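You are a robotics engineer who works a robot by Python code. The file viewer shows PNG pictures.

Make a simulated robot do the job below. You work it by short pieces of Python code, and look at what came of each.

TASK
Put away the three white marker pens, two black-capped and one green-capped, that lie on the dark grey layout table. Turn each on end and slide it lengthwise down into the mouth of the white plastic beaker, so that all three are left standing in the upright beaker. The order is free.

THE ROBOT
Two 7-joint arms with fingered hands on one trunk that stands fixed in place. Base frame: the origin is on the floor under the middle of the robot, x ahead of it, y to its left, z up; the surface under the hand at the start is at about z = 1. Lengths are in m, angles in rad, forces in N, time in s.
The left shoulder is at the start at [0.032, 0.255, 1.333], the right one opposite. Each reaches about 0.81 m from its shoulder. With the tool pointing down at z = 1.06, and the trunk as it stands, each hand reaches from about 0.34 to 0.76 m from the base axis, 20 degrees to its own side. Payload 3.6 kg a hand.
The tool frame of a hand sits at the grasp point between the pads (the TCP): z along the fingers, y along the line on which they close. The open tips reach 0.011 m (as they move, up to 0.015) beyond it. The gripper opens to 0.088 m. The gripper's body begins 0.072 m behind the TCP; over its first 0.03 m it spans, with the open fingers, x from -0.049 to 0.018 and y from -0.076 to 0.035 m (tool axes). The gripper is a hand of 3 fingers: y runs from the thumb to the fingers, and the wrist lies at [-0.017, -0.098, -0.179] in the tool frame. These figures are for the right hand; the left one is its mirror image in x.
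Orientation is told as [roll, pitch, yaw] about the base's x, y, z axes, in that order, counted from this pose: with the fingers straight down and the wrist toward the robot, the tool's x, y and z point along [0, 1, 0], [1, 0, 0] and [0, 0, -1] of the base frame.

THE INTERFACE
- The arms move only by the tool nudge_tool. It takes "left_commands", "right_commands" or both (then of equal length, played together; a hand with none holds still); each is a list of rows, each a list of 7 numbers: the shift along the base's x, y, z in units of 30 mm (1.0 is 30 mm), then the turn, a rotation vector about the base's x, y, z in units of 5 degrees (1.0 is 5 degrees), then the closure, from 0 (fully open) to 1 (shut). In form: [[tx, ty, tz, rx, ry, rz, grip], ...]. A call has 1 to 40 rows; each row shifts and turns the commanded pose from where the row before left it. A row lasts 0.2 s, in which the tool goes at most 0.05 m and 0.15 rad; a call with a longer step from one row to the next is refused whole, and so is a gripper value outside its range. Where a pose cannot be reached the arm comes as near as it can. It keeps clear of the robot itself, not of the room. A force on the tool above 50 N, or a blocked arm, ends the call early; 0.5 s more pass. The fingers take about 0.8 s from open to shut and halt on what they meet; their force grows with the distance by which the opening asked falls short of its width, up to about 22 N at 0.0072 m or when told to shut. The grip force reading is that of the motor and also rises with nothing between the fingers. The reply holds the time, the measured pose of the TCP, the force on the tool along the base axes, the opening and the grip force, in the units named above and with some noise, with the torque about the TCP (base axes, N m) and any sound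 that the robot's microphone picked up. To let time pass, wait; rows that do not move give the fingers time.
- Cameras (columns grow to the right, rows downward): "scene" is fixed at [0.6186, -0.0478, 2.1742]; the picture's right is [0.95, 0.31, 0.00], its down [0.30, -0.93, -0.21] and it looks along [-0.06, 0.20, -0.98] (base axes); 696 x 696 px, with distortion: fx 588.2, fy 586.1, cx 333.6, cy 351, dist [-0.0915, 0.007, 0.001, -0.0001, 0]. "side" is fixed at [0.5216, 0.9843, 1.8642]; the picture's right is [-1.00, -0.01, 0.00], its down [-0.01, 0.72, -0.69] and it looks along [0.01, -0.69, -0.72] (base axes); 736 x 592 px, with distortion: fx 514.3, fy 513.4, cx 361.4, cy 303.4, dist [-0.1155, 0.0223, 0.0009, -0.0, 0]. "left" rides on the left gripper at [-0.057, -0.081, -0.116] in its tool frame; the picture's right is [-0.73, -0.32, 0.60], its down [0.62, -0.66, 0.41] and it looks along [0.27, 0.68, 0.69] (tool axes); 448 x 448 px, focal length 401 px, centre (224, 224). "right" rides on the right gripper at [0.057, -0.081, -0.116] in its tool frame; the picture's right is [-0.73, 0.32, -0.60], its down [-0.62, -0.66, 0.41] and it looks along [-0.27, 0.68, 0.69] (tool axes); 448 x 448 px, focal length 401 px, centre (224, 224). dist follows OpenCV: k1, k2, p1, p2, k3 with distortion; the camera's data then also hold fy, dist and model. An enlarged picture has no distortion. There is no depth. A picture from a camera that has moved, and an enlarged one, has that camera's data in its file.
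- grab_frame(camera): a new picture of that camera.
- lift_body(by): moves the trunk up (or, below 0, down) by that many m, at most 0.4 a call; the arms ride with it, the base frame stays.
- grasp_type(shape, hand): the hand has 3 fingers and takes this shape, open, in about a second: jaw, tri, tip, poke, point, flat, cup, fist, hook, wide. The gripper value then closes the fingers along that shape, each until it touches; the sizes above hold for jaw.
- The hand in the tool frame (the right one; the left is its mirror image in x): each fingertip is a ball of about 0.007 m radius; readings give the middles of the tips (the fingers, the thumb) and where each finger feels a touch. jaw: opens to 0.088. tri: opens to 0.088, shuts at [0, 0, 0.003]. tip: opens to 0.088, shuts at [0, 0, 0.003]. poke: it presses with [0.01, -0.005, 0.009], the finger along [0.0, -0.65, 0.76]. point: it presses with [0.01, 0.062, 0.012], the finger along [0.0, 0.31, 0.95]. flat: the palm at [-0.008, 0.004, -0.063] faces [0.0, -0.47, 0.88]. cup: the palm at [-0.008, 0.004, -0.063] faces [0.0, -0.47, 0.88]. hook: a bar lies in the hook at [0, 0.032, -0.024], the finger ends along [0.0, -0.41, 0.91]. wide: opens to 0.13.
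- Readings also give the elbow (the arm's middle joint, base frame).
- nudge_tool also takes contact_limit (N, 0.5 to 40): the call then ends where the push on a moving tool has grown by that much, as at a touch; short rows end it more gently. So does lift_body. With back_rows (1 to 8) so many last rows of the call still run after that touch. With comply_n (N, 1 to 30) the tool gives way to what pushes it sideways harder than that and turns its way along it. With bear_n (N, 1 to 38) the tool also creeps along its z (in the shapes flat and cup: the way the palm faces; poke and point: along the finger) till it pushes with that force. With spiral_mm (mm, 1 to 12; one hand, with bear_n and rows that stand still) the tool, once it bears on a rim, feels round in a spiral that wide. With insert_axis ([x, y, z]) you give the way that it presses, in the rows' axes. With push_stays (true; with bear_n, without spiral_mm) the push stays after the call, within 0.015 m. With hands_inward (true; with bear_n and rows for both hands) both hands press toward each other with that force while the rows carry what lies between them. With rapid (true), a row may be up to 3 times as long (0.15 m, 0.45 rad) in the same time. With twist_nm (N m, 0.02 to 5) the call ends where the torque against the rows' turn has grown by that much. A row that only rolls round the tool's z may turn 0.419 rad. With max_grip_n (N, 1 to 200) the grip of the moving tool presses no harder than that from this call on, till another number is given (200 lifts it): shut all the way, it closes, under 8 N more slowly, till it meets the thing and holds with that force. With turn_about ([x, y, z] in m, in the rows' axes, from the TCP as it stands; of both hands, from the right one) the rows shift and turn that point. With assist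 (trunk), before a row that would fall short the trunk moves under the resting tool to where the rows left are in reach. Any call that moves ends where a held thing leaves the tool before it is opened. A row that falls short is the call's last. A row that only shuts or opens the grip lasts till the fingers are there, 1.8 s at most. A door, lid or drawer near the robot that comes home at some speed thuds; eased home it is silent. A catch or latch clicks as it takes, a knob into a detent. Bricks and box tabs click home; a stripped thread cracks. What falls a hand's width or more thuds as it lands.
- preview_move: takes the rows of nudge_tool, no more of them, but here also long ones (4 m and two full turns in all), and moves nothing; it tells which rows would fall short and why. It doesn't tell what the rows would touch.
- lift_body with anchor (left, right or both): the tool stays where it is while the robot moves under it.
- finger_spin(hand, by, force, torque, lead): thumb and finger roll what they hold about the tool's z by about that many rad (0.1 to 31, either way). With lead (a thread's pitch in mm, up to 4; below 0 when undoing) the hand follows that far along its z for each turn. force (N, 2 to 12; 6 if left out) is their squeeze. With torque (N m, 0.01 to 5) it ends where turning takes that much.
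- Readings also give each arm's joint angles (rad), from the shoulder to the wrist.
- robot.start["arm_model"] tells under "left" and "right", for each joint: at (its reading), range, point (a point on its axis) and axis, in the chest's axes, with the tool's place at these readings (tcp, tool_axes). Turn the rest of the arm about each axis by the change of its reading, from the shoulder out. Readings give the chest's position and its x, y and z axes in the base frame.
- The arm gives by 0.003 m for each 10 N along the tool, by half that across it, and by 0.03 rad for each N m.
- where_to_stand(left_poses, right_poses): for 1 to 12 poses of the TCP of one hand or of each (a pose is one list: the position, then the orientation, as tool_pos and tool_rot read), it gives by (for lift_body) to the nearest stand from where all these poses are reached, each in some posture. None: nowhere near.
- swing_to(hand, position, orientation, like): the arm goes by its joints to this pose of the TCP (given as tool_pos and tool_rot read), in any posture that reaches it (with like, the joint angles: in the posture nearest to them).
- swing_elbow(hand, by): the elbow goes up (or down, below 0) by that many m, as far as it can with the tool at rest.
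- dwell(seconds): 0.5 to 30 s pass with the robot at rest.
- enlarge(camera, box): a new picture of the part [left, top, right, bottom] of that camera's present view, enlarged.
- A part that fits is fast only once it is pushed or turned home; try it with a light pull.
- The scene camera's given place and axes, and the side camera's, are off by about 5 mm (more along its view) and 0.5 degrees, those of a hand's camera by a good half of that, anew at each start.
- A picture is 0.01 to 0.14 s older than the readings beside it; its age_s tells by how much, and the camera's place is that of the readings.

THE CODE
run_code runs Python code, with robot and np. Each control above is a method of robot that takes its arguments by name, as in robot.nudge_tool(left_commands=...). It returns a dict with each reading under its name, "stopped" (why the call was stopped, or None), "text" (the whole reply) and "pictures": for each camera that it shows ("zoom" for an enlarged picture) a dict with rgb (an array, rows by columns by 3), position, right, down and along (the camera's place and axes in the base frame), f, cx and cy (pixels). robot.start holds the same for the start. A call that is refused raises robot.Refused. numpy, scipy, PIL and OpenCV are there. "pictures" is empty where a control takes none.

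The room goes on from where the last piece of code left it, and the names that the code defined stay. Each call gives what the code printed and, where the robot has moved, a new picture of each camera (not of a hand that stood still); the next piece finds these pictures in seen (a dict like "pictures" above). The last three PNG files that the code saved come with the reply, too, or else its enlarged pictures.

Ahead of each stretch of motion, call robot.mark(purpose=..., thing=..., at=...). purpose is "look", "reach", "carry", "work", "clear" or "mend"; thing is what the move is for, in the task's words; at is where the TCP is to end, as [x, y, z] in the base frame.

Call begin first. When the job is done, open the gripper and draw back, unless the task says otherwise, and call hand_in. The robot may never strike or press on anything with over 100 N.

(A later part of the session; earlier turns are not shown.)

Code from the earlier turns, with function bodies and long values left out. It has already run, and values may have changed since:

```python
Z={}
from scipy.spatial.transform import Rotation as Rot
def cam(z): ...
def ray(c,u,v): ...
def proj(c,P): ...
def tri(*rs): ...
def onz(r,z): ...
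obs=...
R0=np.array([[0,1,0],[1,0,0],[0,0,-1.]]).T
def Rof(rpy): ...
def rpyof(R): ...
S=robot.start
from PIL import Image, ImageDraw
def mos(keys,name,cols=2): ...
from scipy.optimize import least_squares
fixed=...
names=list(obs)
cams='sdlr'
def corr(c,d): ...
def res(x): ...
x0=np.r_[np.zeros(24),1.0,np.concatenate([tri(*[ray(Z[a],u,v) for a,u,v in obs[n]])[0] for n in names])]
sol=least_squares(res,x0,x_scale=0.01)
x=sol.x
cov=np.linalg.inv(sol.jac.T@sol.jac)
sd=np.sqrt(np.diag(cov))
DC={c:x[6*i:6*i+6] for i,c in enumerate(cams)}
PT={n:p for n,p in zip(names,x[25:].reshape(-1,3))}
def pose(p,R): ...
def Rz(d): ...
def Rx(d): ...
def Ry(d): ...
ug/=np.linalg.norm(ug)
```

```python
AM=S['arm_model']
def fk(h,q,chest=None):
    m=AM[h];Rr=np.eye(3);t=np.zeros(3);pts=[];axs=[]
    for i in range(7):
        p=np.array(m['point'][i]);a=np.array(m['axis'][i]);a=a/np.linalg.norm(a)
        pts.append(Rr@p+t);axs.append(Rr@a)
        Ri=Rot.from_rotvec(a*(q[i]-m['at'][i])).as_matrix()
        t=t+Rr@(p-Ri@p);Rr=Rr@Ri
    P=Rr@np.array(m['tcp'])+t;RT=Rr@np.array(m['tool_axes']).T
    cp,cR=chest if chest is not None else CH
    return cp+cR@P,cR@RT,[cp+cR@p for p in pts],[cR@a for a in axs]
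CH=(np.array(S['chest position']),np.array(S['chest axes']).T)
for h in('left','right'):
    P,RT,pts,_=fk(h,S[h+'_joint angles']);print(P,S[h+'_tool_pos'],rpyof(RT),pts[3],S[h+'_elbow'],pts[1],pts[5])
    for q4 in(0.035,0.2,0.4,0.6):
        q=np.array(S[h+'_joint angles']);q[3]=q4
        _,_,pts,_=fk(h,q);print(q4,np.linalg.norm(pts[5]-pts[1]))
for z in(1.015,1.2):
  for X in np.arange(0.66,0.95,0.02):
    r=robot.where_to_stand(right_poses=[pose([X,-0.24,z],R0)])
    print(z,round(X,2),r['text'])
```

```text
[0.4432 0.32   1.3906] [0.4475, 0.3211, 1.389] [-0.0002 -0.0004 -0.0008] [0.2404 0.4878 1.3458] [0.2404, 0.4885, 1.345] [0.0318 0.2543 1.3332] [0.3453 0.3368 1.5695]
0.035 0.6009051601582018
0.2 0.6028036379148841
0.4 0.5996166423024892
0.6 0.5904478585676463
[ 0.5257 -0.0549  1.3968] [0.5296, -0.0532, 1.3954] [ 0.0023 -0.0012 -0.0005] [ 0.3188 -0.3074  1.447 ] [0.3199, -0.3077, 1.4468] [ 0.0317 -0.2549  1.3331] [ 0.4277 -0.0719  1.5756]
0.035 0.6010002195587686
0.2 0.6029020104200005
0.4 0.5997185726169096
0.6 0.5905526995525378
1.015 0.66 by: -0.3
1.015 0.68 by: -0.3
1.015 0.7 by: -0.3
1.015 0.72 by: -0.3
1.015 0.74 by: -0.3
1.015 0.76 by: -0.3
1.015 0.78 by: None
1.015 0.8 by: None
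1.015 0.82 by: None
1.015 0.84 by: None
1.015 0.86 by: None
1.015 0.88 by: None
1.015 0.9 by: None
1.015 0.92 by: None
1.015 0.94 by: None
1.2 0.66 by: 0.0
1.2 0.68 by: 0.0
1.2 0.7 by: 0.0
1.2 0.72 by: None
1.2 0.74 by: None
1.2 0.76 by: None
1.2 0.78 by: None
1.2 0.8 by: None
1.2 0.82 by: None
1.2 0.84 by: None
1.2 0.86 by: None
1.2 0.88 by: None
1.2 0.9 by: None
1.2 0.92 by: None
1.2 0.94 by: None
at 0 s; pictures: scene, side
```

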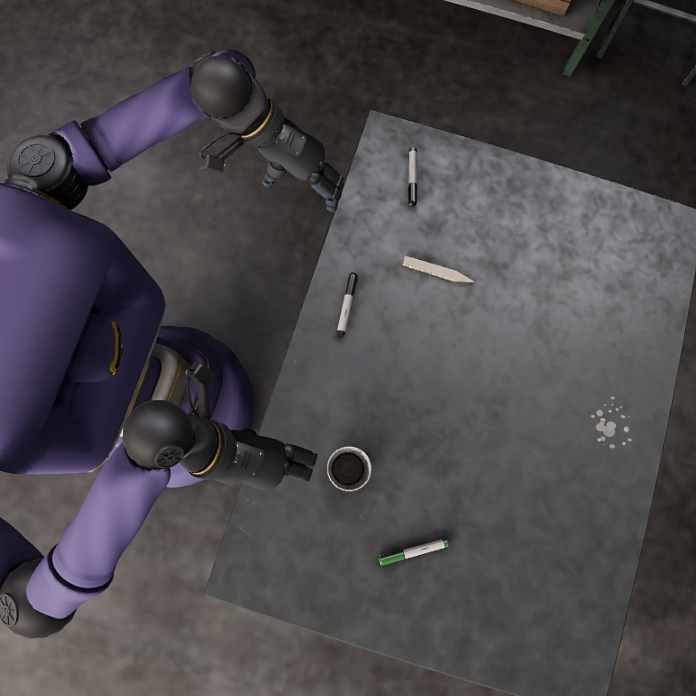

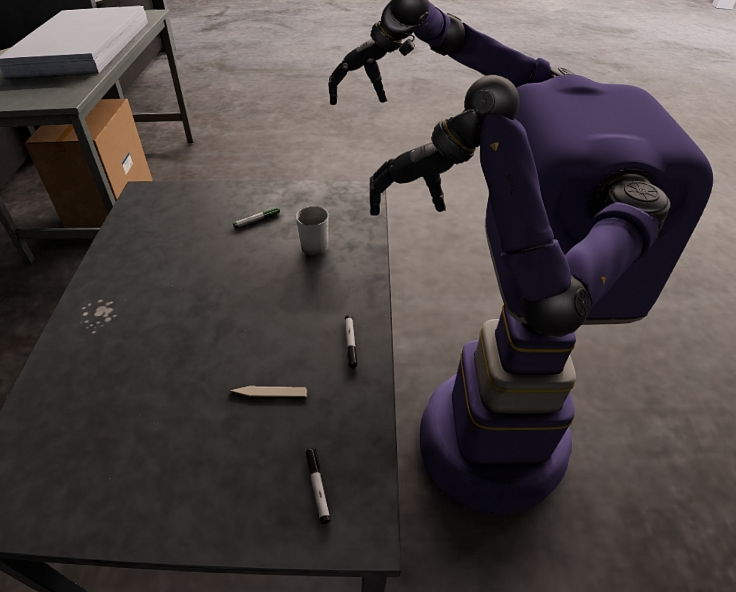

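```python
CUR={h:(np.array(S[h+'_tool_pos']),Rof(S[h+'_tool_rot'])) for h in('left','right')}
def rows_from(p0,Ra,wps):
    rows=[]
    for p,R,g in wps:
        rows.append([float(a) for a in np.r_[(np.array(p)-p0)/0.03,np.degrees(Rot.from_matrix(R@Ra.T).as_rotvec())/5,g]])
        p0,Ra=np.array(p),R
    return rows
def prev(h,wps):
    r=robot.preview_move(**{h+'_commands':rows_from(*CUR[h],wps)})
    return r
r=prev('right',[([0.66,-0.24,1.015],R0,0)]);print(r.keys());print(r['text'])
for tilt in(0,15,30,45,60):
    R=Rz(-58)@R0@Ry(tilt)
    print(tilt,prev('right',[(PT['g_cap']+0.022*ug,R,0)])['text'])
for yaw in(0,-15,-30,-45):
    R=Rz(yaw)@R0
    print('yaw',yaw,prev('right',[(PT['g_cap']+0.022*ug,R,0)])['text'])
print(prev('left',[([0.544,0.242,1.015],Rz(5.5)@R0,0)])['text'])
print(prev('left',[([0.602,0.565,1.015],Rz(15)@R0,0)])['text'])
```

```text
dict_keys(['stopped', 'text', 'every row is in reach', 'right fingertips at the last pose, as now bent (base frame)', 'pictures'])
every row is in reach
right fingertips at the last pose, as now bent (base frame): [[0.71, -0.231, 1.012], [0.71, -0.251, 1.012], [0.608, -0.241, 1.014]]
0 right hand would fall short: row 1 (row 1: the arm is stretched; short by 0.138 m and 0.314 rad; no clear posture reaches the last pose from here; with assist the robot looks for a place from which the rows are in reach)
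right fingertips at the last pose, as now bent (base frame): [[0.802, -0.208, 1.012], [0.785, -0.218, 1.012], [0.74, -0.127, 1.014]]
15 right hand would fall short: row 1 (row 1: the arm is stretched; short by 0.087 m and 0.192 rad; the last pose is in reach with the trunk moved by -0.2 m; with assist the robot looks for a place from which the rows are in reach)
right fingertips at the last pose, as now bent (base frame): [[0.803, -0.207, 1.015], [0.786, -0.218, 1.01], [0.74, -0.126, 1.014]]
30 right hand would fall short: row 1 (row 1: the arm is stretched; short by 0.037 m and 0.087 rad; the last pose is in reach with the trunk moved by -0.1 m; with assist the robot looks for a place from which the rows are in reach)
right fingertips at the last pose, as now bent (base frame): [[0.802, -0.208, 1.018], [0.788, -0.217, 1.008], [0.74, -0.126, 1.014]]
45 right hand would fall short: row 1 (row 1: the arm is stretched; short by 0.007 m and 0.017 rad; the last pose is in reach with the trunk moved by -0.15 m; with assist the robot looks for a place from which the rows are in reach)
right fingertips at the last pose, as now bent (base frame): [[0.802, -0.208, 1.02], [0.79, -0.216, 1.006], [0.74, -0.126, 1.015]]
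60 every row is in reach
right fingertips at the last pose, as now bent (base frame): [[0.8, -0.209, 1.023], [0.792, -0.214, 1.005], [0.741, -0.126, 1.015]]
yaw 0 right hand would fall short: row 1 (row 1: the arm is stretched; short by 0.085 m and 0.0 rad; the last pose is in reach with the trunk moved by -0.2 m; with assist the robot looks for a place from which the rows are in reach)
right fingertips at the last pose, as now bent (base frame): [[0.818, -0.16, 1.012], [0.818, -0.18, 1.012], [0.716, -0.17, 1.014]]
yaw -15 right hand would fall short: row 1 (row 1: the arm is stretched; short by 0.089 m and 0.035 rad; the last pose is in reach with the trunk moved by -0.2 m; with assist the robot looks for a place from which the rows are in reach)
right fingertips at the last pose, as now bent (base frame): [[0.819, -0.173, 1.012], [0.813, -0.193, 1.012], [0.718, -0.157, 1.014]]
yaw -30 right hand would fall short: row 1 (row 1: the arm is stretched; short by 0.101 m and 0.122 rad; the last pose is in reach with the trunk moved by -0.25 m; with assist the robot looks for a place from which the rows are in reach)
right fingertips at the last pose, as now bent (base frame): [[0.816, -0.187, 1.012], [0.806, -0.204, 1.012], [0.723, -0.144, 1.014]]
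yaw -45 right hand would fall short: row 1 (row 1: the arm is stretched; short by 0.12 m and 0.209 rad; the last pose is in reach with the trunk moved by -0.4 m; with assist the robot looks for a place from which the rows are in reach)
right fingertips at the last pose, as now bent (base frame): [[0.81, -0.199, 1.012], [0.796, -0.213, 1.012], [0.731, -0.134, 1.014]]
every row is in reach
left fingertips at the last pose, as now bent (base frame): [[0.594, 0.236, 1.013], [0.592, 0.256, 1.013], [0.492, 0.236, 1.015]]
every row is in reach
left fingertips at the last pose, as now bent (base frame): [[0.652, 0.568, 1.013], [0.647, 0.587, 1.013], [0.551, 0.551, 1.015]]
at 0 s; pictures: scene, side
```

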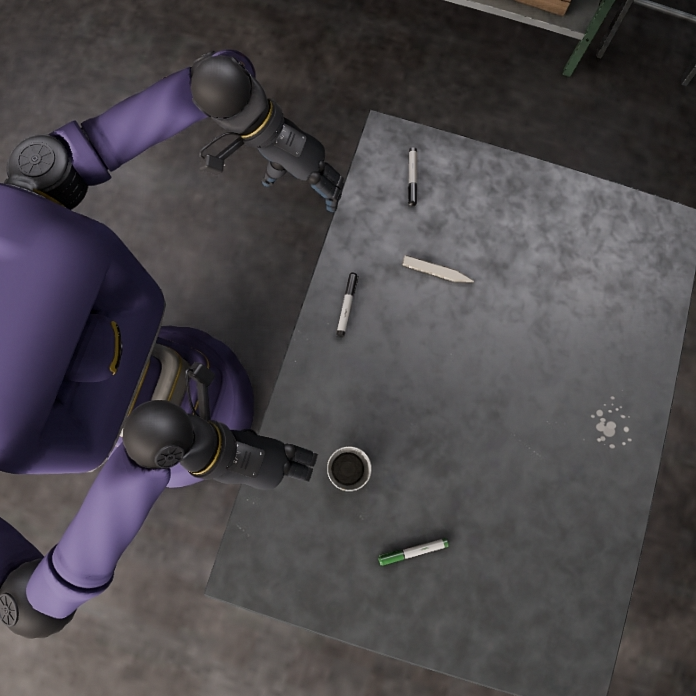

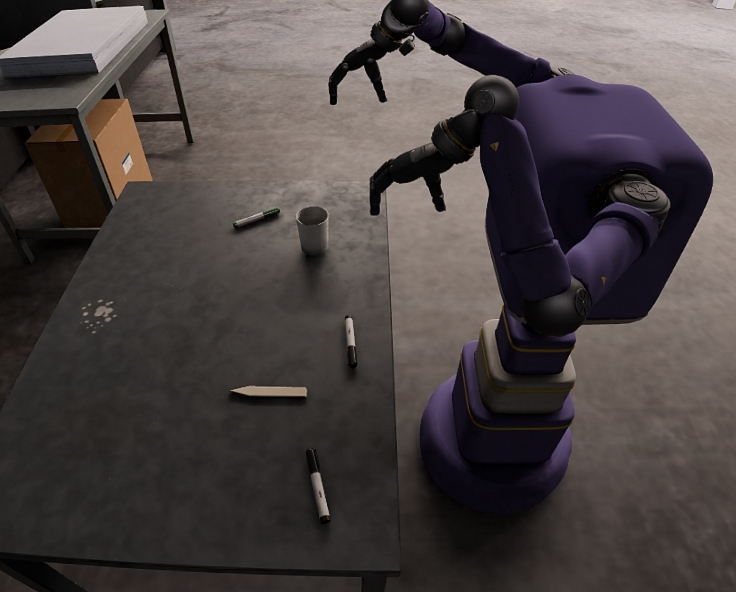

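```python
from scipy.interpolate import PchipInterpolator, CubicSpline
from scipy.spatial.transform import RotationSpline, Slerp
from scipy.ndimage import gaussian_filter1d
LAST=dict(S)
def upd(r):
    for k,v in r.items():
        if k not in('pictures','text'): LAST[k]=v
    for h in('left','right'):
        if h+'_tool_pos' in r: CUR[h]=(np.array(r[h+'_tool_pos']),Rof(r[h+'_tool_rot']))
    return r
def path(p0,Ra,g0,wps,v=0.04,w=0.125,blend=0.12,n=None):
    """polyline through wps (p,R,g), corners rounded, eased; returns list of poses"""
    P=[np.array(p0,float)]+[np.array(a[0],float) for a in wps];Rs=[Ra]+[a[1] for a in wps];G=[g0]+[a[2] for a in wps]
    d=[max(np.linalg.norm(P[i+1]-P[i])/v,np.linalg.norm(Rot.from_matrix(Rs[i+1]@Rs[i].T).as_rotvec())/w,1e-3) for i in range(len(wps))]
    T=np.r_[0,np.cumsum(d)];N=801;t=np.linspace(0,T[-1],N)
    X=np.array([np.interp(t,T,np.array(P)[:,k]) for k in range(3)]).T
    Q=Slerp(T,Rot.from_matrix(np.array(Rs)))(t).as_quat()
    for i in range(1,N):
        if Q[i]@Q[i-1]<0: Q[i]*=-1
    gg=np.interp(t,T,G)
    if len(wps)>1:
        sg=min(0.6,blend*T[-1])/T[-1]*N
        def sm(A):
            B=np.r_[2*A[0]-A[:0:-1],A,2*A[-1]-A[-2::-1]]
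            return gaussian_filter1d(B,sg,axis=0)[N-1:2*N-1]
        X=sm(X);Q=sm(Q)
    if n is None: n=int(np.ceil(T[-1]))+2
    sp=np.ones(n)
    if n>=6: sp[[0,-1]]=0.3;sp[[1,-2]]=0.72
    elif n>=3: sp[[0,-1]]=0.5
    s=np.cumsum(sp)/sp.sum()*(N-1)
    out=[]
    for a in s:
        f=lambda A:np.array([np.interp(a,np.arange(N),A[:,k]) for k in range(A.shape[1])])
        out.append((f(X),Rot.from_quat(f(Q)).as_matrix(),float(np.clip(np.interp(a,np.arange(N),gg),0,1))))
    return out
GR={'left':0.,'right':0.}
def show(r,h):
    print('stopped:',r['stopped'],'t',r.get('clock'))
    for k in('tool_pos','tool_rot','contact_force','width','grip_force','fingertips','joint angles','elbow'): print(' ',h,k,r.get(h+'_'+k))
    for k in r:
        if 'touch' in k or 'sound' in k or 'heard' in k: print(' ',k,r[k])
def run(h,poses,**kw):
    r=upd(robot.nudge_tool(**{h+'_commands':rows_from(*CUR[h],poses)},**kw));GR[h]=poses[-1][2];show(r,h);return r
def Rins(psi,lean=0,az=None):
    """tool x down, z at azimuth psi; top leans by lean deg toward azimuth az"""
    z=Rz(psi)@[1,0,0];xx=np.array([0,0,-1.]);R=np.array([xx,np.cross(z,xx),z]).T
    if lean: R=Rot.from_rotvec(np.radians(lean)*(Rz(az)@[0,1,0])).as_matrix()@R
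    return R
ZT=1.0056;BC=PT['rim'].copy()
u1=PT['b1_cap']-PT['b1_end'];u1[2]=0;u1/=np.linalg.norm(u1)
Rg1=Rz(np.degrees(np.arctan2(u1[1],u1[0]))-90)@R0
pg1=PT['b1_end']+0.018*u1;pg1[2]=ZT+0.016
print(pg1,rpyof(Rg1))
for psi in(-90,-70,-50):
    Ri=Rins(psi,10,psi);e=Rz(psi)@[1,0,0]
    foot=np.r_[BC[:2],ZT+0.013]+0.011*e
    pin=foot-0.116*Ri[:,0]
    wps=[(pg1+[0,0,.06],Rg1,.5),(pg1,Rg1,.5),(pg1+[0,0,.06],Rg1,1),(pin+[0,0,.12]-0.015*e,Ri,1),(pin,Ri,1)]
    print(psi,pin,prev('left',wps)['text'])
```

```text
[0.5447 0.2374 1.0216] [0.     0.     0.0958]
-90 [ 0.6397 -0.0637  1.1328] every row is in reach
left fingertips at the last pose, as now bent (base frame): [[0.689, -0.069, 1.143], [0.689, -0.066, 1.123], [0.587, -0.065, 1.133]]
-70 [ 0.6504 -0.0618  1.1328] every row is in reach
left fingertips at the last pose, as now bent (base frame): [[0.698, -0.049, 1.143], [0.697, -0.046, 1.123], [0.601, -0.081, 1.133]]
-50 [ 0.6598 -0.0564  1.1328] every row is in reach
left fingertips at the last pose, as now bent (base frame): [[0.7, -0.028, 1.143], [0.698, -0.025, 1.123], [0.62, -0.091, 1.133]]
at 0 s; pictures: scene, side
```

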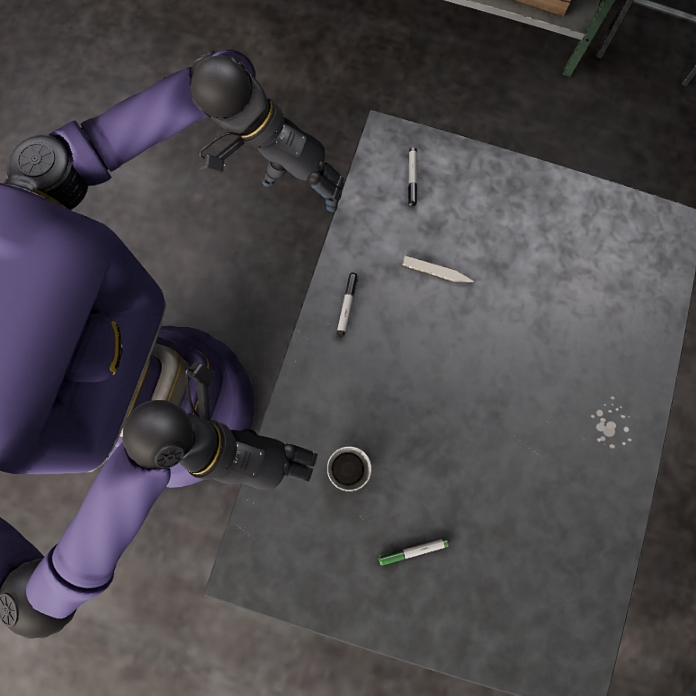

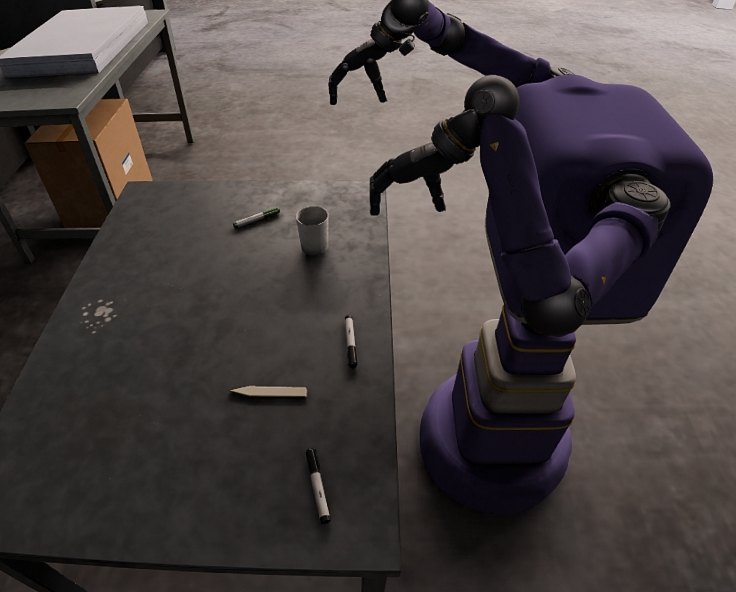

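```python
pre=pg1+[0,0,0.04]
robot.mark(purpose='reach',thing='near black-capped marker pen',at=[float(a) for a in pg1])
ps=path(*CUR['left'],0,[(pre+[0,0,0.07],Rg1,0.45),(pre,Rg1,0.5)])
print(len(ps))
r=run('left',ps);print(r['text'])
Z['l_1']=robot.enlarge(camera='left',box=[124,124,448,448])
Z['d_1']=robot.enlarge(camera='side',box=[290,265,415,365])
```

```text
11
stopped: None t 3.3
  left tool_pos [0.5421, 0.2373, 1.0626]
  left tool_rot [-0.002, -0.002, 0.095]
  left contact_force [0.3, 0.1, -1.2]
  left width 0.0426
  left grip_force 0.1
  left fingertips [[-0.0107, 0.0295, 0.0034], [0.0103, 0.0296, 0.0029], [0.0001, -0.0301, 0.002]]
  left joint angles [1.089, 0.794, -1.18, 1.805, 0.67, -1.323, 1.068]
  left elbow [0.2451, 0.4564, 1.2248]
clock: 3.3
left_tool_pos: [0.5421, 0.2373, 1.0626]
left_tool_rot: [-0.002, -0.002, 0.095]
left_contact_force: [0.3, 0.1, -1.2]
left_moment: [-0.01, 0.0, 0.01]
left_width: 0.0426
left_grip_force: 0.1
left_shape: jaw
left_fingertips: [[-0.0107, 0.0295, 0.0034], [0.0103, 0.0296, 0.0029], [0.0001, -0.0301, 0.002]]
left_joint angles: [1.089, 0.794, -1.18, 1.805, 0.67, -1.323, 1.068]
left_elbow: [0.2451, 0.4564, 1.2248]
right_tool_pos: [0.5296, -0.0537, 1.3953]
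right_tool_rot: [-0.001, 0.002, -0.001]
right_contact_force: [0.5, -0.4, 0.4]
right_moment: [0.0, 0.03, 0.01]
right_width: 0.0876
right_grip_force: 0.0
right_shape: jaw
right_fingertips: [[0.0093, 0.0506, 0.003], [-0.0103, 0.0503, 0.0034], [0.0001, -0.0505, 0.0013]]
right_joint angles: [1.951, 0.257, -1.267, 1.388, -1.899, 1.733, -2.082]
right_elbow: [0.3194, -0.3076, 1.4449]
left joints allow a turn about the tool's z of: [2.443, -2.618]
trunk travel left (down, up): [-0.475, 0.282]
chest position: [0.0153, 0.0005, 1.3339]
chest axes: [[0.9994, 0.0, -0.0341], [0.0, 1.0, -0.0006], [0.0341, 0.0006, 0.9994]]
at 3 s; pictures: scene, left, side, 089_zoom.png, 090_zoom.png
```

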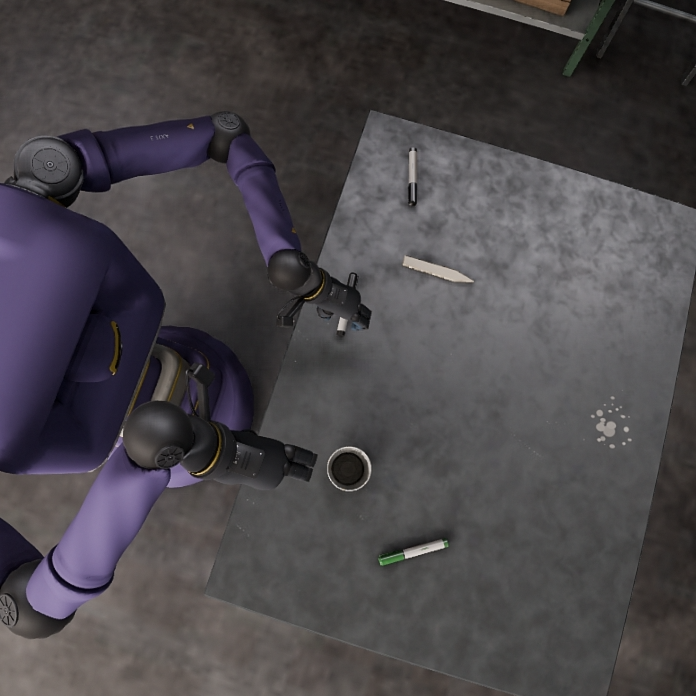

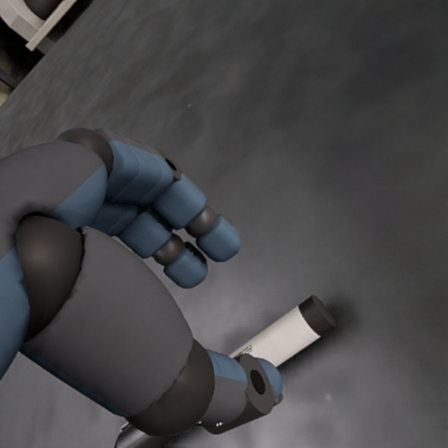

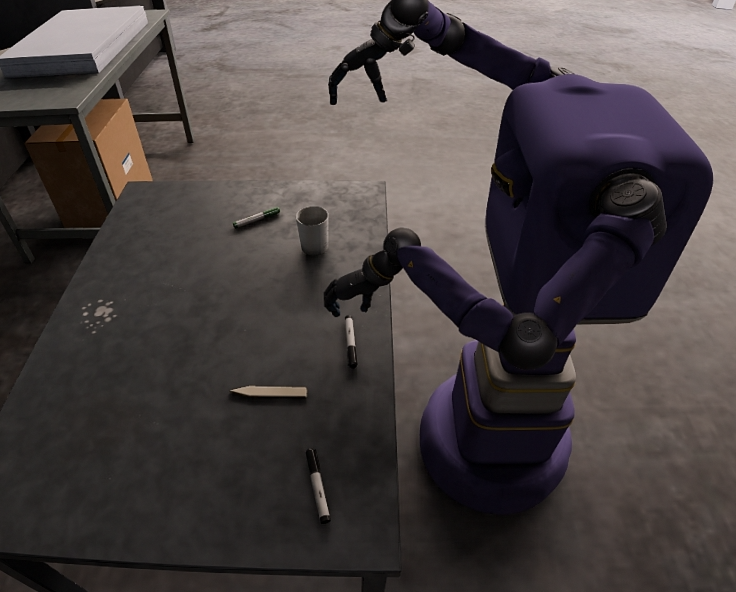

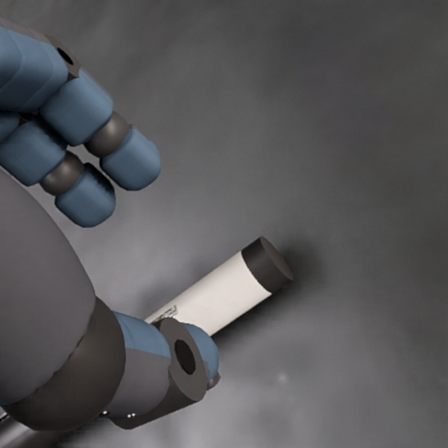

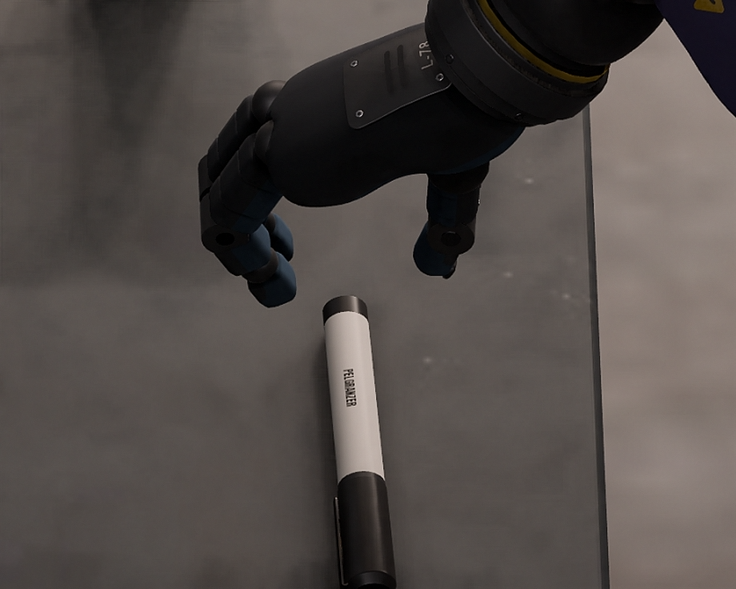

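```python
def tips(h,r=None):
    r=r or LAST
    R=Rof(r[h+'_tool_rot']);p=np.array(r[h+'_tool_pos'])
    return [p+R@np.array(t) for t in r[h+'_fingertips']]
def corr(c,d):
    c=dict(cam(c));B=np.array([c['right'],c['down'],c['along']]).T
    Rr=Rot.from_rotvec(B@d[3:]).as_matrix()
    c['position']=np.array(c['position'])+B@d[:3]
    for k in('right','down','along'): c[k]=Rr@np.array(c[k])
    return c
def fit():
    global names,DC,PT,ZT
    names=list(obs)
    x0=np.r_[np.zeros(24),1.0,np.concatenate([tri(*[ray(Z[a],u,v) for a,u,v in obs[n]])[0] for n in names])]
    sol=least_squares(res,x0,x_scale=0.01)
    x=sol.x;sd=np.sqrt(np.diag(np.linalg.inv(sol.jac.T@sol.jac)));ZT=x[24]
    print('cost',sol.cost,len(sol.fun),'zt',x[24],sd[24])
    DC={c:x[6*i:6*i+6] for i,c in enumerate(cams)}
    for c in cams: print(c,DC[c][:3],np.degrees(DC[c][3:]))
    PT={n:p for n,p in zip(names,x[25:].reshape(-1,3))}
    for n,s in zip(names,sd[25:].reshape(-1,3)):
        if not n.startswith('s'): print(n,PT[n],s)
def CC(k): return corr(Z[k],DC[k[0]])
def over(k,pts,name,rad=0.007,sc=1):
    c=CC(k);im=Image.fromarray(c['rgb']);im=im.resize((im.width*sc,im.height*sc),Image.LANCZOS);d=ImageDraw.Draw(im)
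    for P in pts:
        u,v=(proj(c,P)+.5)*sc;rr=rad*c['f']/np.linalg.norm(P-c['position'])*sc
        d.ellipse([u-rr,v-rr,u+rr,v+rr],outline=(255,0,0));d.ellipse([u-1,v-1,u+1,v+1],fill=(255,255,0))
    im.save(name)
obs['b1_end'].append(('l_1',277,260))
T=tips('left')
fixed['Lf1']=(T[1],[('d_1',274,285)]);fixed['Lt1']=(T[2],[('d_1',434,256)])
fit()
over('l_1',T+[PT['b1_end']],'a.png',sc=2);over('d_1',T+[PT['b1_end']],'b.png')
```

```text
cost 8.193392267349601 122 zt 1.004050265680485 0.0023251977295794565
s [-0.005  -0.0001 -0.0042] [-0.1421  0.175   0.2626]
d [ 0.0033 -0.0001  0.0009] [-0.0049  0.3183 -0.2879]
l [-0.0008 -0.0018 -0.0021] [ 0.1373  0.0513 -0.0431]
r [-0.0008 -0.0013  0.0019] [-0.1033 -0.2685 -0.0994]
g_cap [ 0.7496 -0.1813  1.0137] [0.0014 0.0029 0.0025]
g_end [ 0.8631 -0.1102  1.0133] [0.0017 0.0028 0.0024]
b1_cap [0.5336 0.353  1.0137] [0.001  0.0018 0.0024]
b1_end [0.546  0.2192 1.0137] [0.001  0.0018 0.0023]
b2_cap [0.6083 0.5429 1.0134] [0.0013 0.0018 0.0025]
b2_end [0.5732 0.6733 1.0136] [0.0014 0.0018 0.0025]
rim [ 0.6397 -0.0331  1.1032] [0.0011 0.0023 0.0022]
at 3 s; pictures: a.png, b.png
```

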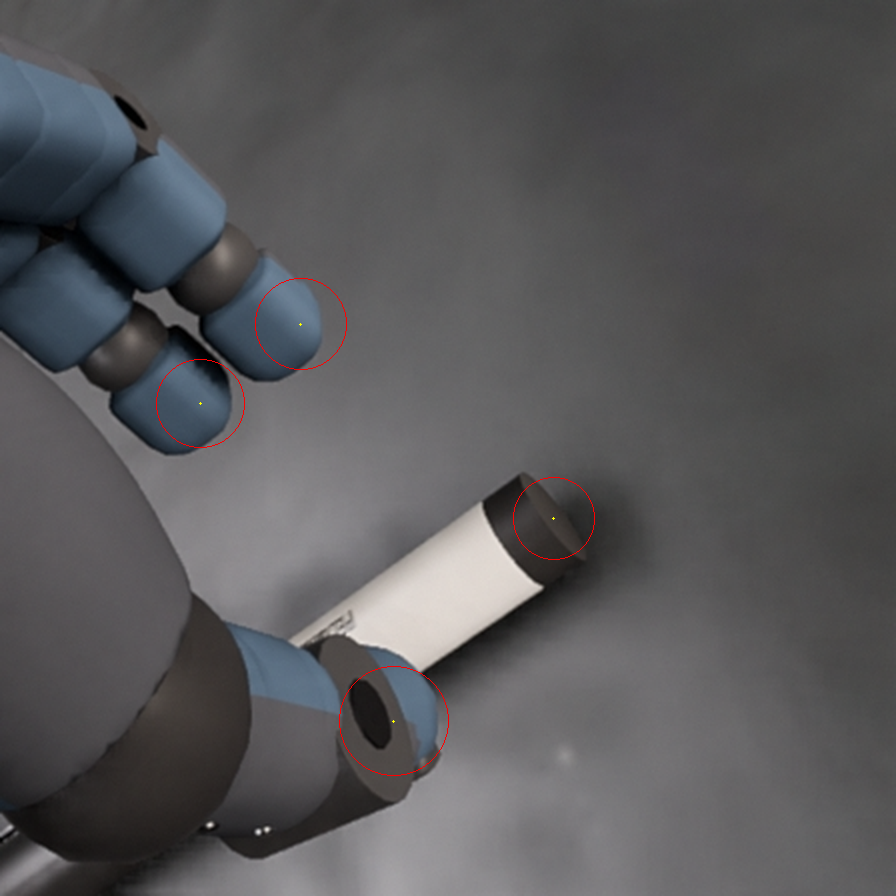

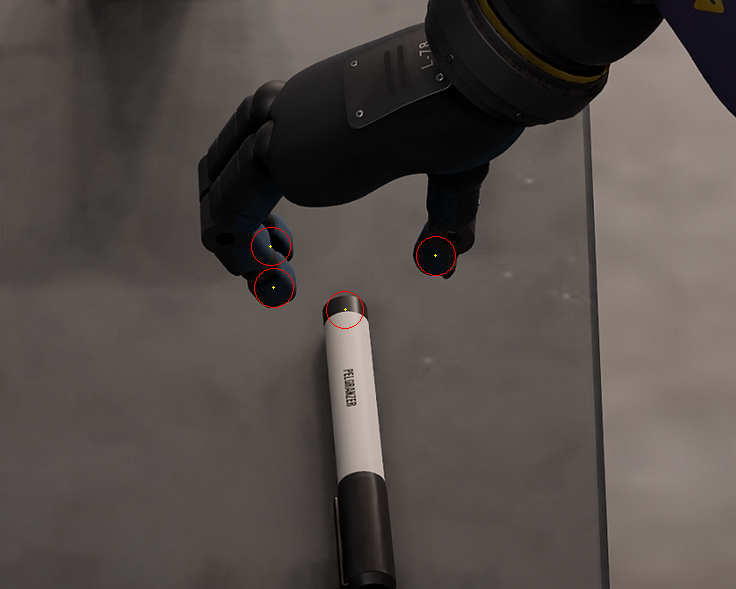

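```python
fixed['Lh0']=(T[0],[('l_1',138,165)]);fixed['Lh1']=(T[1],[('l_1',92,204)]);fixed['Lh2']=(T[2],[('l_1',193,357)])
Z['r_0']=robot.enlarge(camera='right',box=[190,150,330,290])
fit()
over('l_1',T+[PT['b1_end']],'a.png',sc=2);over('r_0',tips('right'),'b.png',sc=2)
print([proj(CC('r_0'),t) for t in tips('right')])
```

```text
cost 10.151746306562059 128 zt 1.0024231075290253 0.0016310647012950299
s [-0.0052  0.0005 -0.0048] [-0.1951  0.1623  0.2738]
d [ 0.0033 -0.0002  0.0012] [-0.0062  0.3257 -0.291 ]
l [ 0.0012 -0.0021 -0.0022] [ 0.1396  0.022  -0.0325]
r [-0.0003 -0.0004  0.0023] [-0.1591 -0.2409 -0.1135]
g_cap [ 0.7499 -0.1834  1.0121] [0.0014 0.0021 0.0018]
g_end [ 0.8636 -0.1121  1.0117] [0.0016 0.0019 0.0018]
b1_cap [0.5335 0.3517 1.0121] [0.0009 0.0012 0.0018]
b1_end [0.546  0.2177 1.0121] [0.0009 0.001  0.0016]
b2_cap [0.6084 0.5419 1.0117] [0.0012 0.0014 0.0018]
b2_end [0.5732 0.6724 1.0119] [0.0014 0.0015 0.0019]
rim [ 0.6398 -0.0347  1.1019] [0.0011 0.0016 0.0018]
[array([148.5   , 172.7516]), array([244.4013, 261.7839]), array([-109.2354,  952.236 ])]
at 3 s; pictures: a.png, b.png
```

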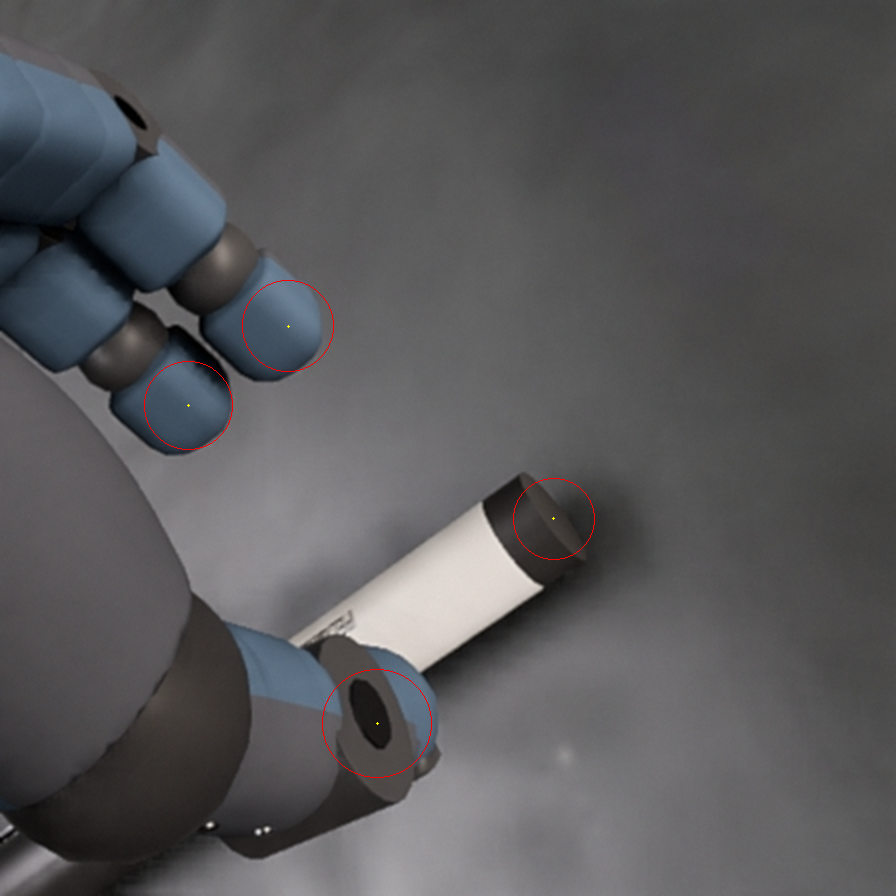

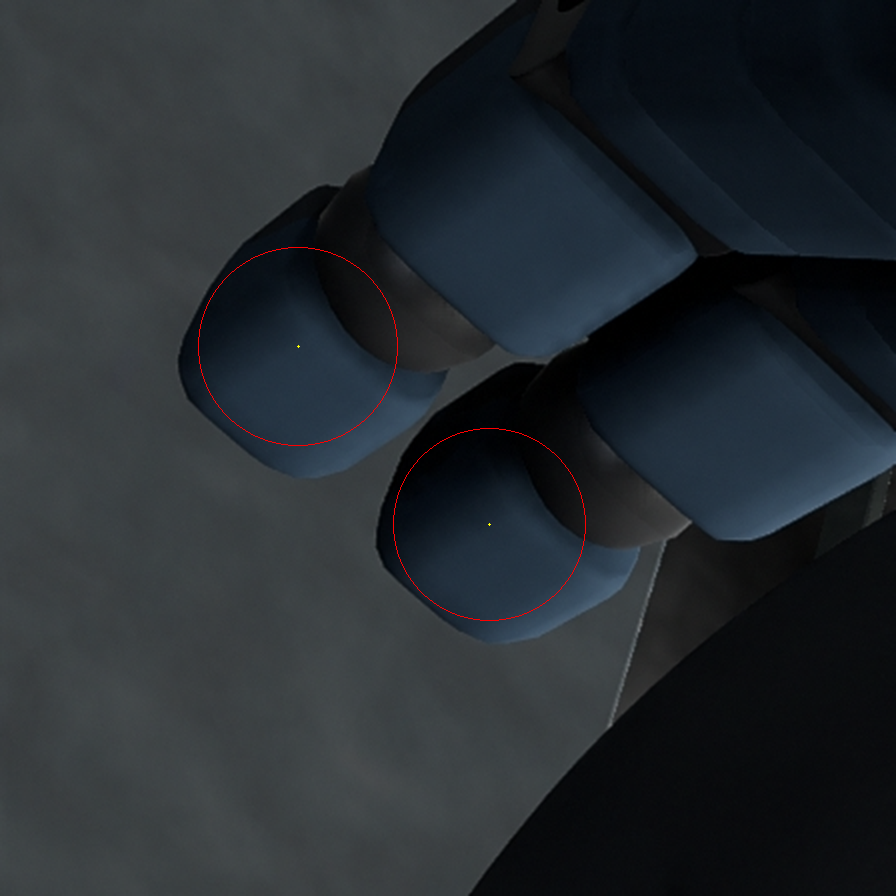

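```python
u1=PT['b1_cap']-PT['b1_end'];u1[2]=0;u1/=np.linalg.norm(u1)
pg1=PT['b1_end']+0.018*u1;pg1[2]=1.0145
robot.mark(purpose='reach',thing='near black-capped marker pen',at=[float(a) for a in pg1])
p0=CUR['left'][0]
hs=[0.042,0.034,0.026,0.018,0.011,0.007,0.004,0.002,0.0]
ps=[(np.r_[(pg1+(p0-pg1)*max(0,(h-0.018)/0.03))[:2],pg1[2]+h],Rg1,0.5+0.1*min(1,(i+1)/5)) for i,h in enumerate(hs)]
r=run('left',ps,contact_limit=3)
Z['l_2']=robot.enlarge(camera='left',box=[124,180,348,404])
Z['d_2']=robot.enlarge(camera='side',box=[290,275,415,375])
```

```text
stopped: None t 5.9
  left tool_pos [0.5456, 0.2352, 1.015]
  left tool_rot [-0.002, -0.002, 0.095]
  left contact_force [-1.0, -0.2, 0.6]
  left width 0.0349
  left grip_force 0.0
  left fingertips [[-0.0106, 0.0249, 0.0036], [0.0101, 0.025, 0.0024], [0.0003, -0.0255, 0.0021]]
  left joint angles [1.014, 0.761, -1.204, 1.733, 0.59, -1.234, 1.082]
  left elbow [0.2432, 0.4493, 1.2084]
at 6 s; pictures: scene, left, side, 094_zoom.png, 095_zoom.png
```

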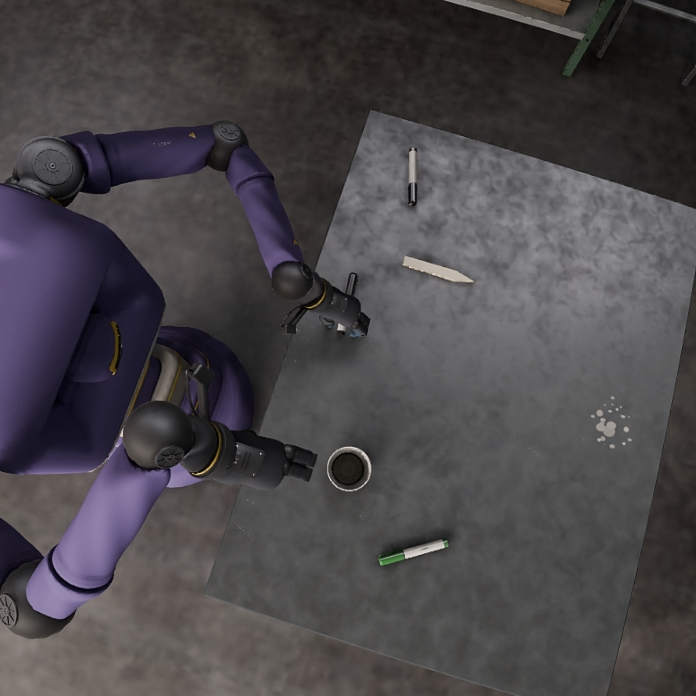

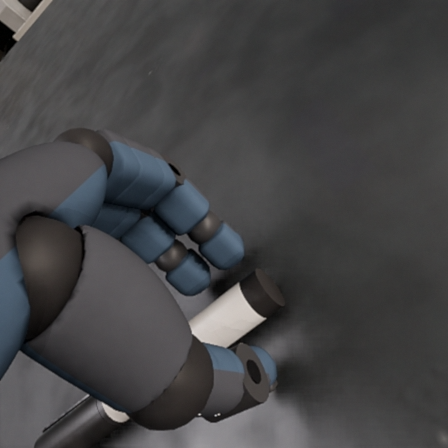

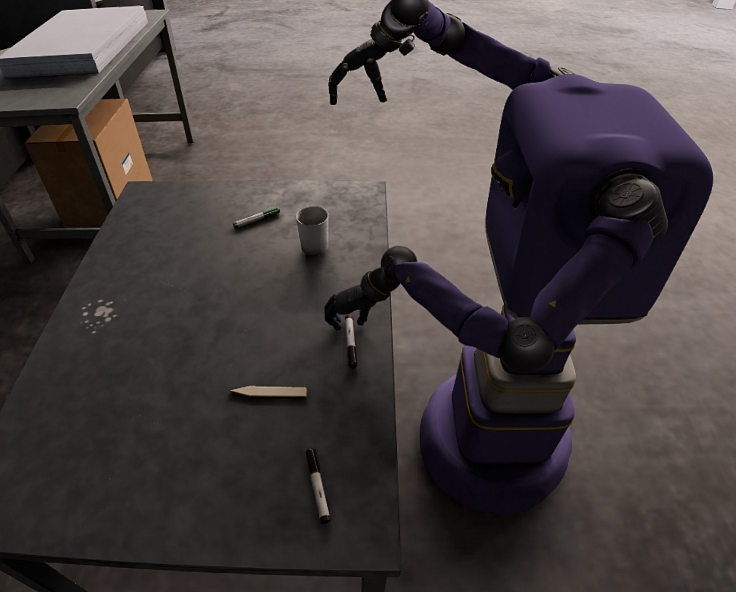

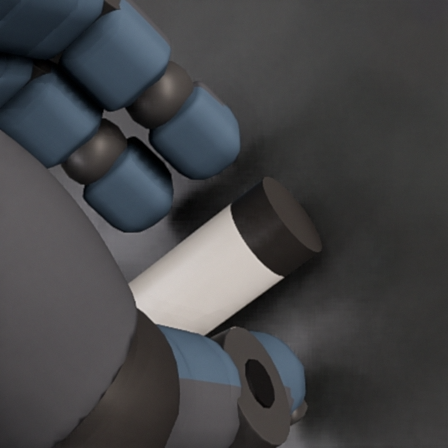

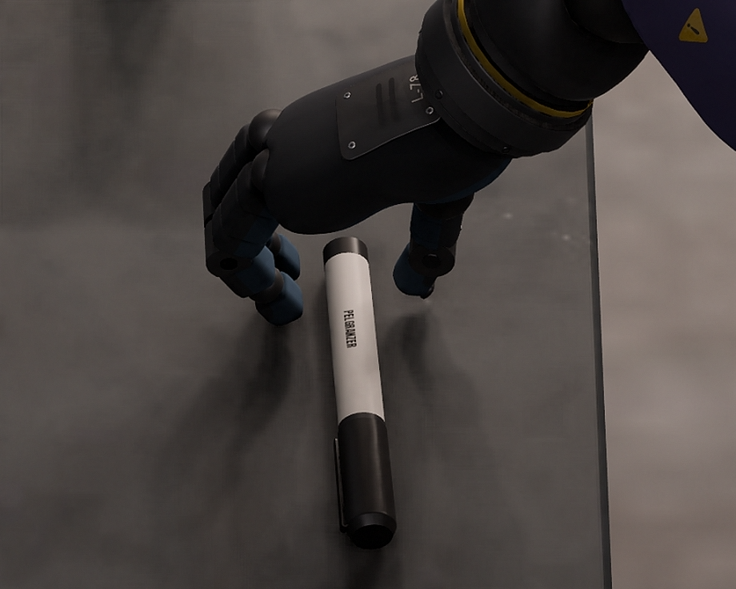

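```python
print(tri(ray(CC('l_1'),277,259),ray(CC('l_2'),292.5,214.5)))
obs['b1_end'].append(('l_2',292.5,214.5))
fit()
T2=tips('left');print(T2)
over('l_2',T2+[PT['b1_end']],'a.png',sc=2);over('d_2',T2+[PT['b1_end']],'b.png')
```

```text
(array([0.5449, 0.2167, 1.0145]), [0.0003, 0.0003])
cost 10.308258515001715 130 zt 1.0024690967784056 0.0014881314765562458
s [-0.0052  0.0006 -0.0049] [-0.1954  0.1626  0.2739]
d [ 0.0033 -0.0002  0.0013] [-0.0023  0.3185 -0.2862]
l [ 0.0012 -0.002  -0.0021] [ 0.1578  0.0271 -0.0401]
r [-0.0002 -0.0004  0.0023] [-0.1587 -0.2361 -0.1139]
g_cap [ 0.7499 -0.1835  1.0121] [0.0014 0.0019 0.0017]
g_end [ 0.8637 -0.1122  1.0117] [0.0015 0.0018 0.0017]
b1_cap [0.5336 0.3516 1.0121] [0.0009 0.0011 0.0016]
b1_end [0.5461 0.2176 1.0122] [0.0008 0.0009 0.0014]
b2_cap [0.6085 0.5418 1.0118] [0.0012 0.0014 0.0017]
b2_end [0.5733 0.6724 1.012 ] [0.0014 0.0015 0.0017]
rim [ 0.6399 -0.0348  1.1019] [0.0011 0.0015 0.0018]
[array([0.5714, 0.227 , 1.0115]), array([0.5695, 0.2476, 1.0126]), array([0.5202, 0.2331, 1.0128])]
at 6 s; pictures: a.png, b.png
```

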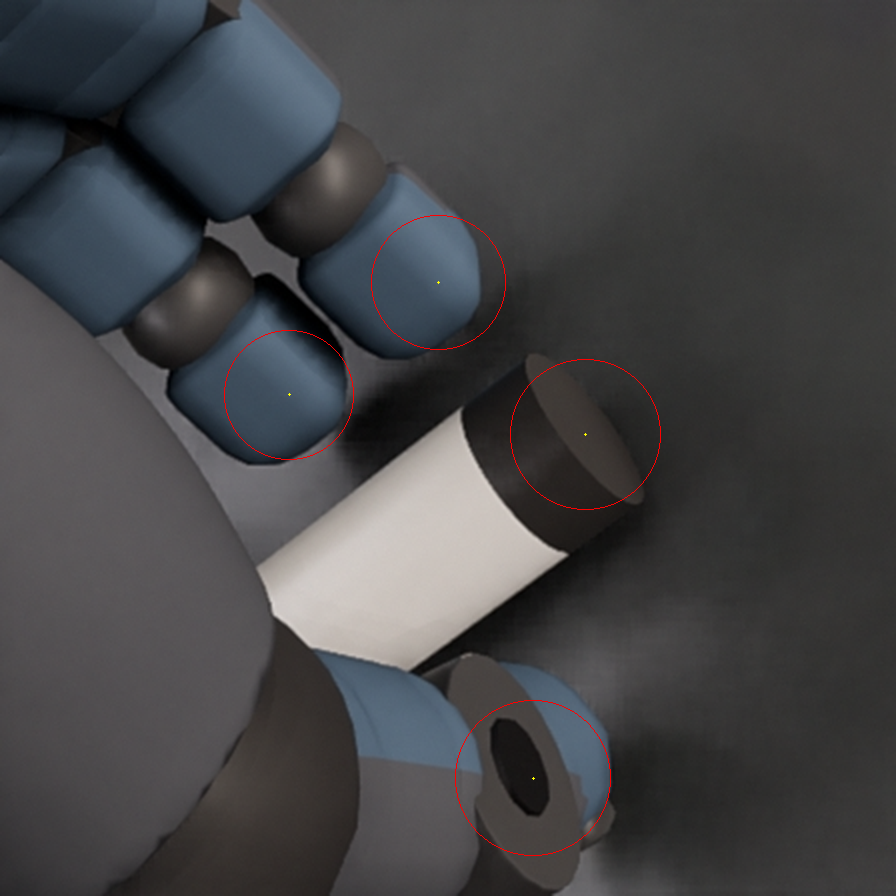

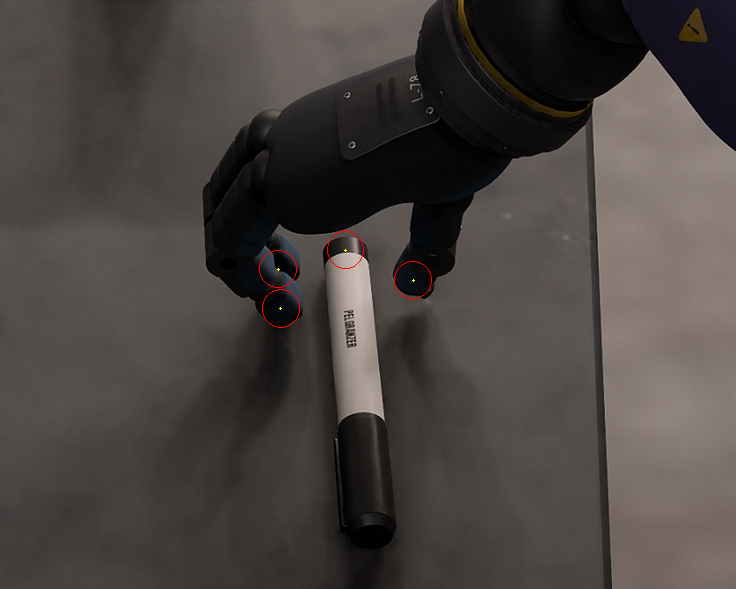

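```python
r=upd(robot.nudge_tool(left_commands=[[0,0,0,0,0,0,1.0]],max_grip_n=14));GR['left']=1;print(r['text'])
Z['l_3']=robot.enlarge(camera='left',box=[124,180,348,404])
Z['d_3']=robot.enlarge(camera='side',box=[290,275,415,375])
```

```text
clock: 7.7
left_tool_pos: [0.5459, 0.2353, 1.0148]
left_tool_rot: [-0.002, -0.004, 0.095]
left_contact_force: [-0.3, 0.1, 0.7]
left_mean force: [-0.1, 0.07, 0.28]
left_moment: [0.0, 0.01, 0.03]
left_width: 0.0111
left_grip_force: 14.8
left_shape: jaw
left_fingertips: [[-0.0102, 0.0108, 0.0033], [0.0105, 0.0105, 0.003], [-0.0002, -0.0151, 0.0018]]
left_touch: [[-0.0099, 0.0059, 0.0053], [0.01, 0.0062, 0.0051], [0.0, -0.01, 0.0044]]
left_joint angles: [1.012, 0.761, -1.204, 1.731, 0.59, -1.232, 1.082]
left_elbow: [0.2399, 0.4505, 1.2071]
right_tool_pos: [0.5295, -0.0537, 1.3954]
right_tool_rot: [-0.001, 0.002, -0.001]
right_contact_force: [0.1, 0.7, -0.6]
right_mean force: [-0.16, -0.14, -0.14]
right_moment: [0.02, -0.03, -0.02]
right_width: 0.0876
right_grip_force: 0.0
right_shape: jaw
right_fingertips: [[0.0093, 0.0506, 0.003], [-0.0103, 0.0503, 0.0034], [0.0001, -0.0505, 0.0013]]
right_joint angles: [1.951, 0.257, -1.267, 1.388, -1.899, 1.731, -2.082]
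right_elbow: [0.3194, -0.3076, 1.4449]
left joints allow a turn about the tool's z of: [2.269, -2.269]
trunk travel left (down, up): [-0.475, 0.282]
chest position: [0.0152, 0.0005, 1.3339]
chest axes: [[0.9994, 0.0, -0.034], [0.0, 1.0, -0.0006], [0.034, 0.0006, 0.9994]]
at 8 s; pictures: scene, left, side, 098_zoom.png, 099_zoom.png
```

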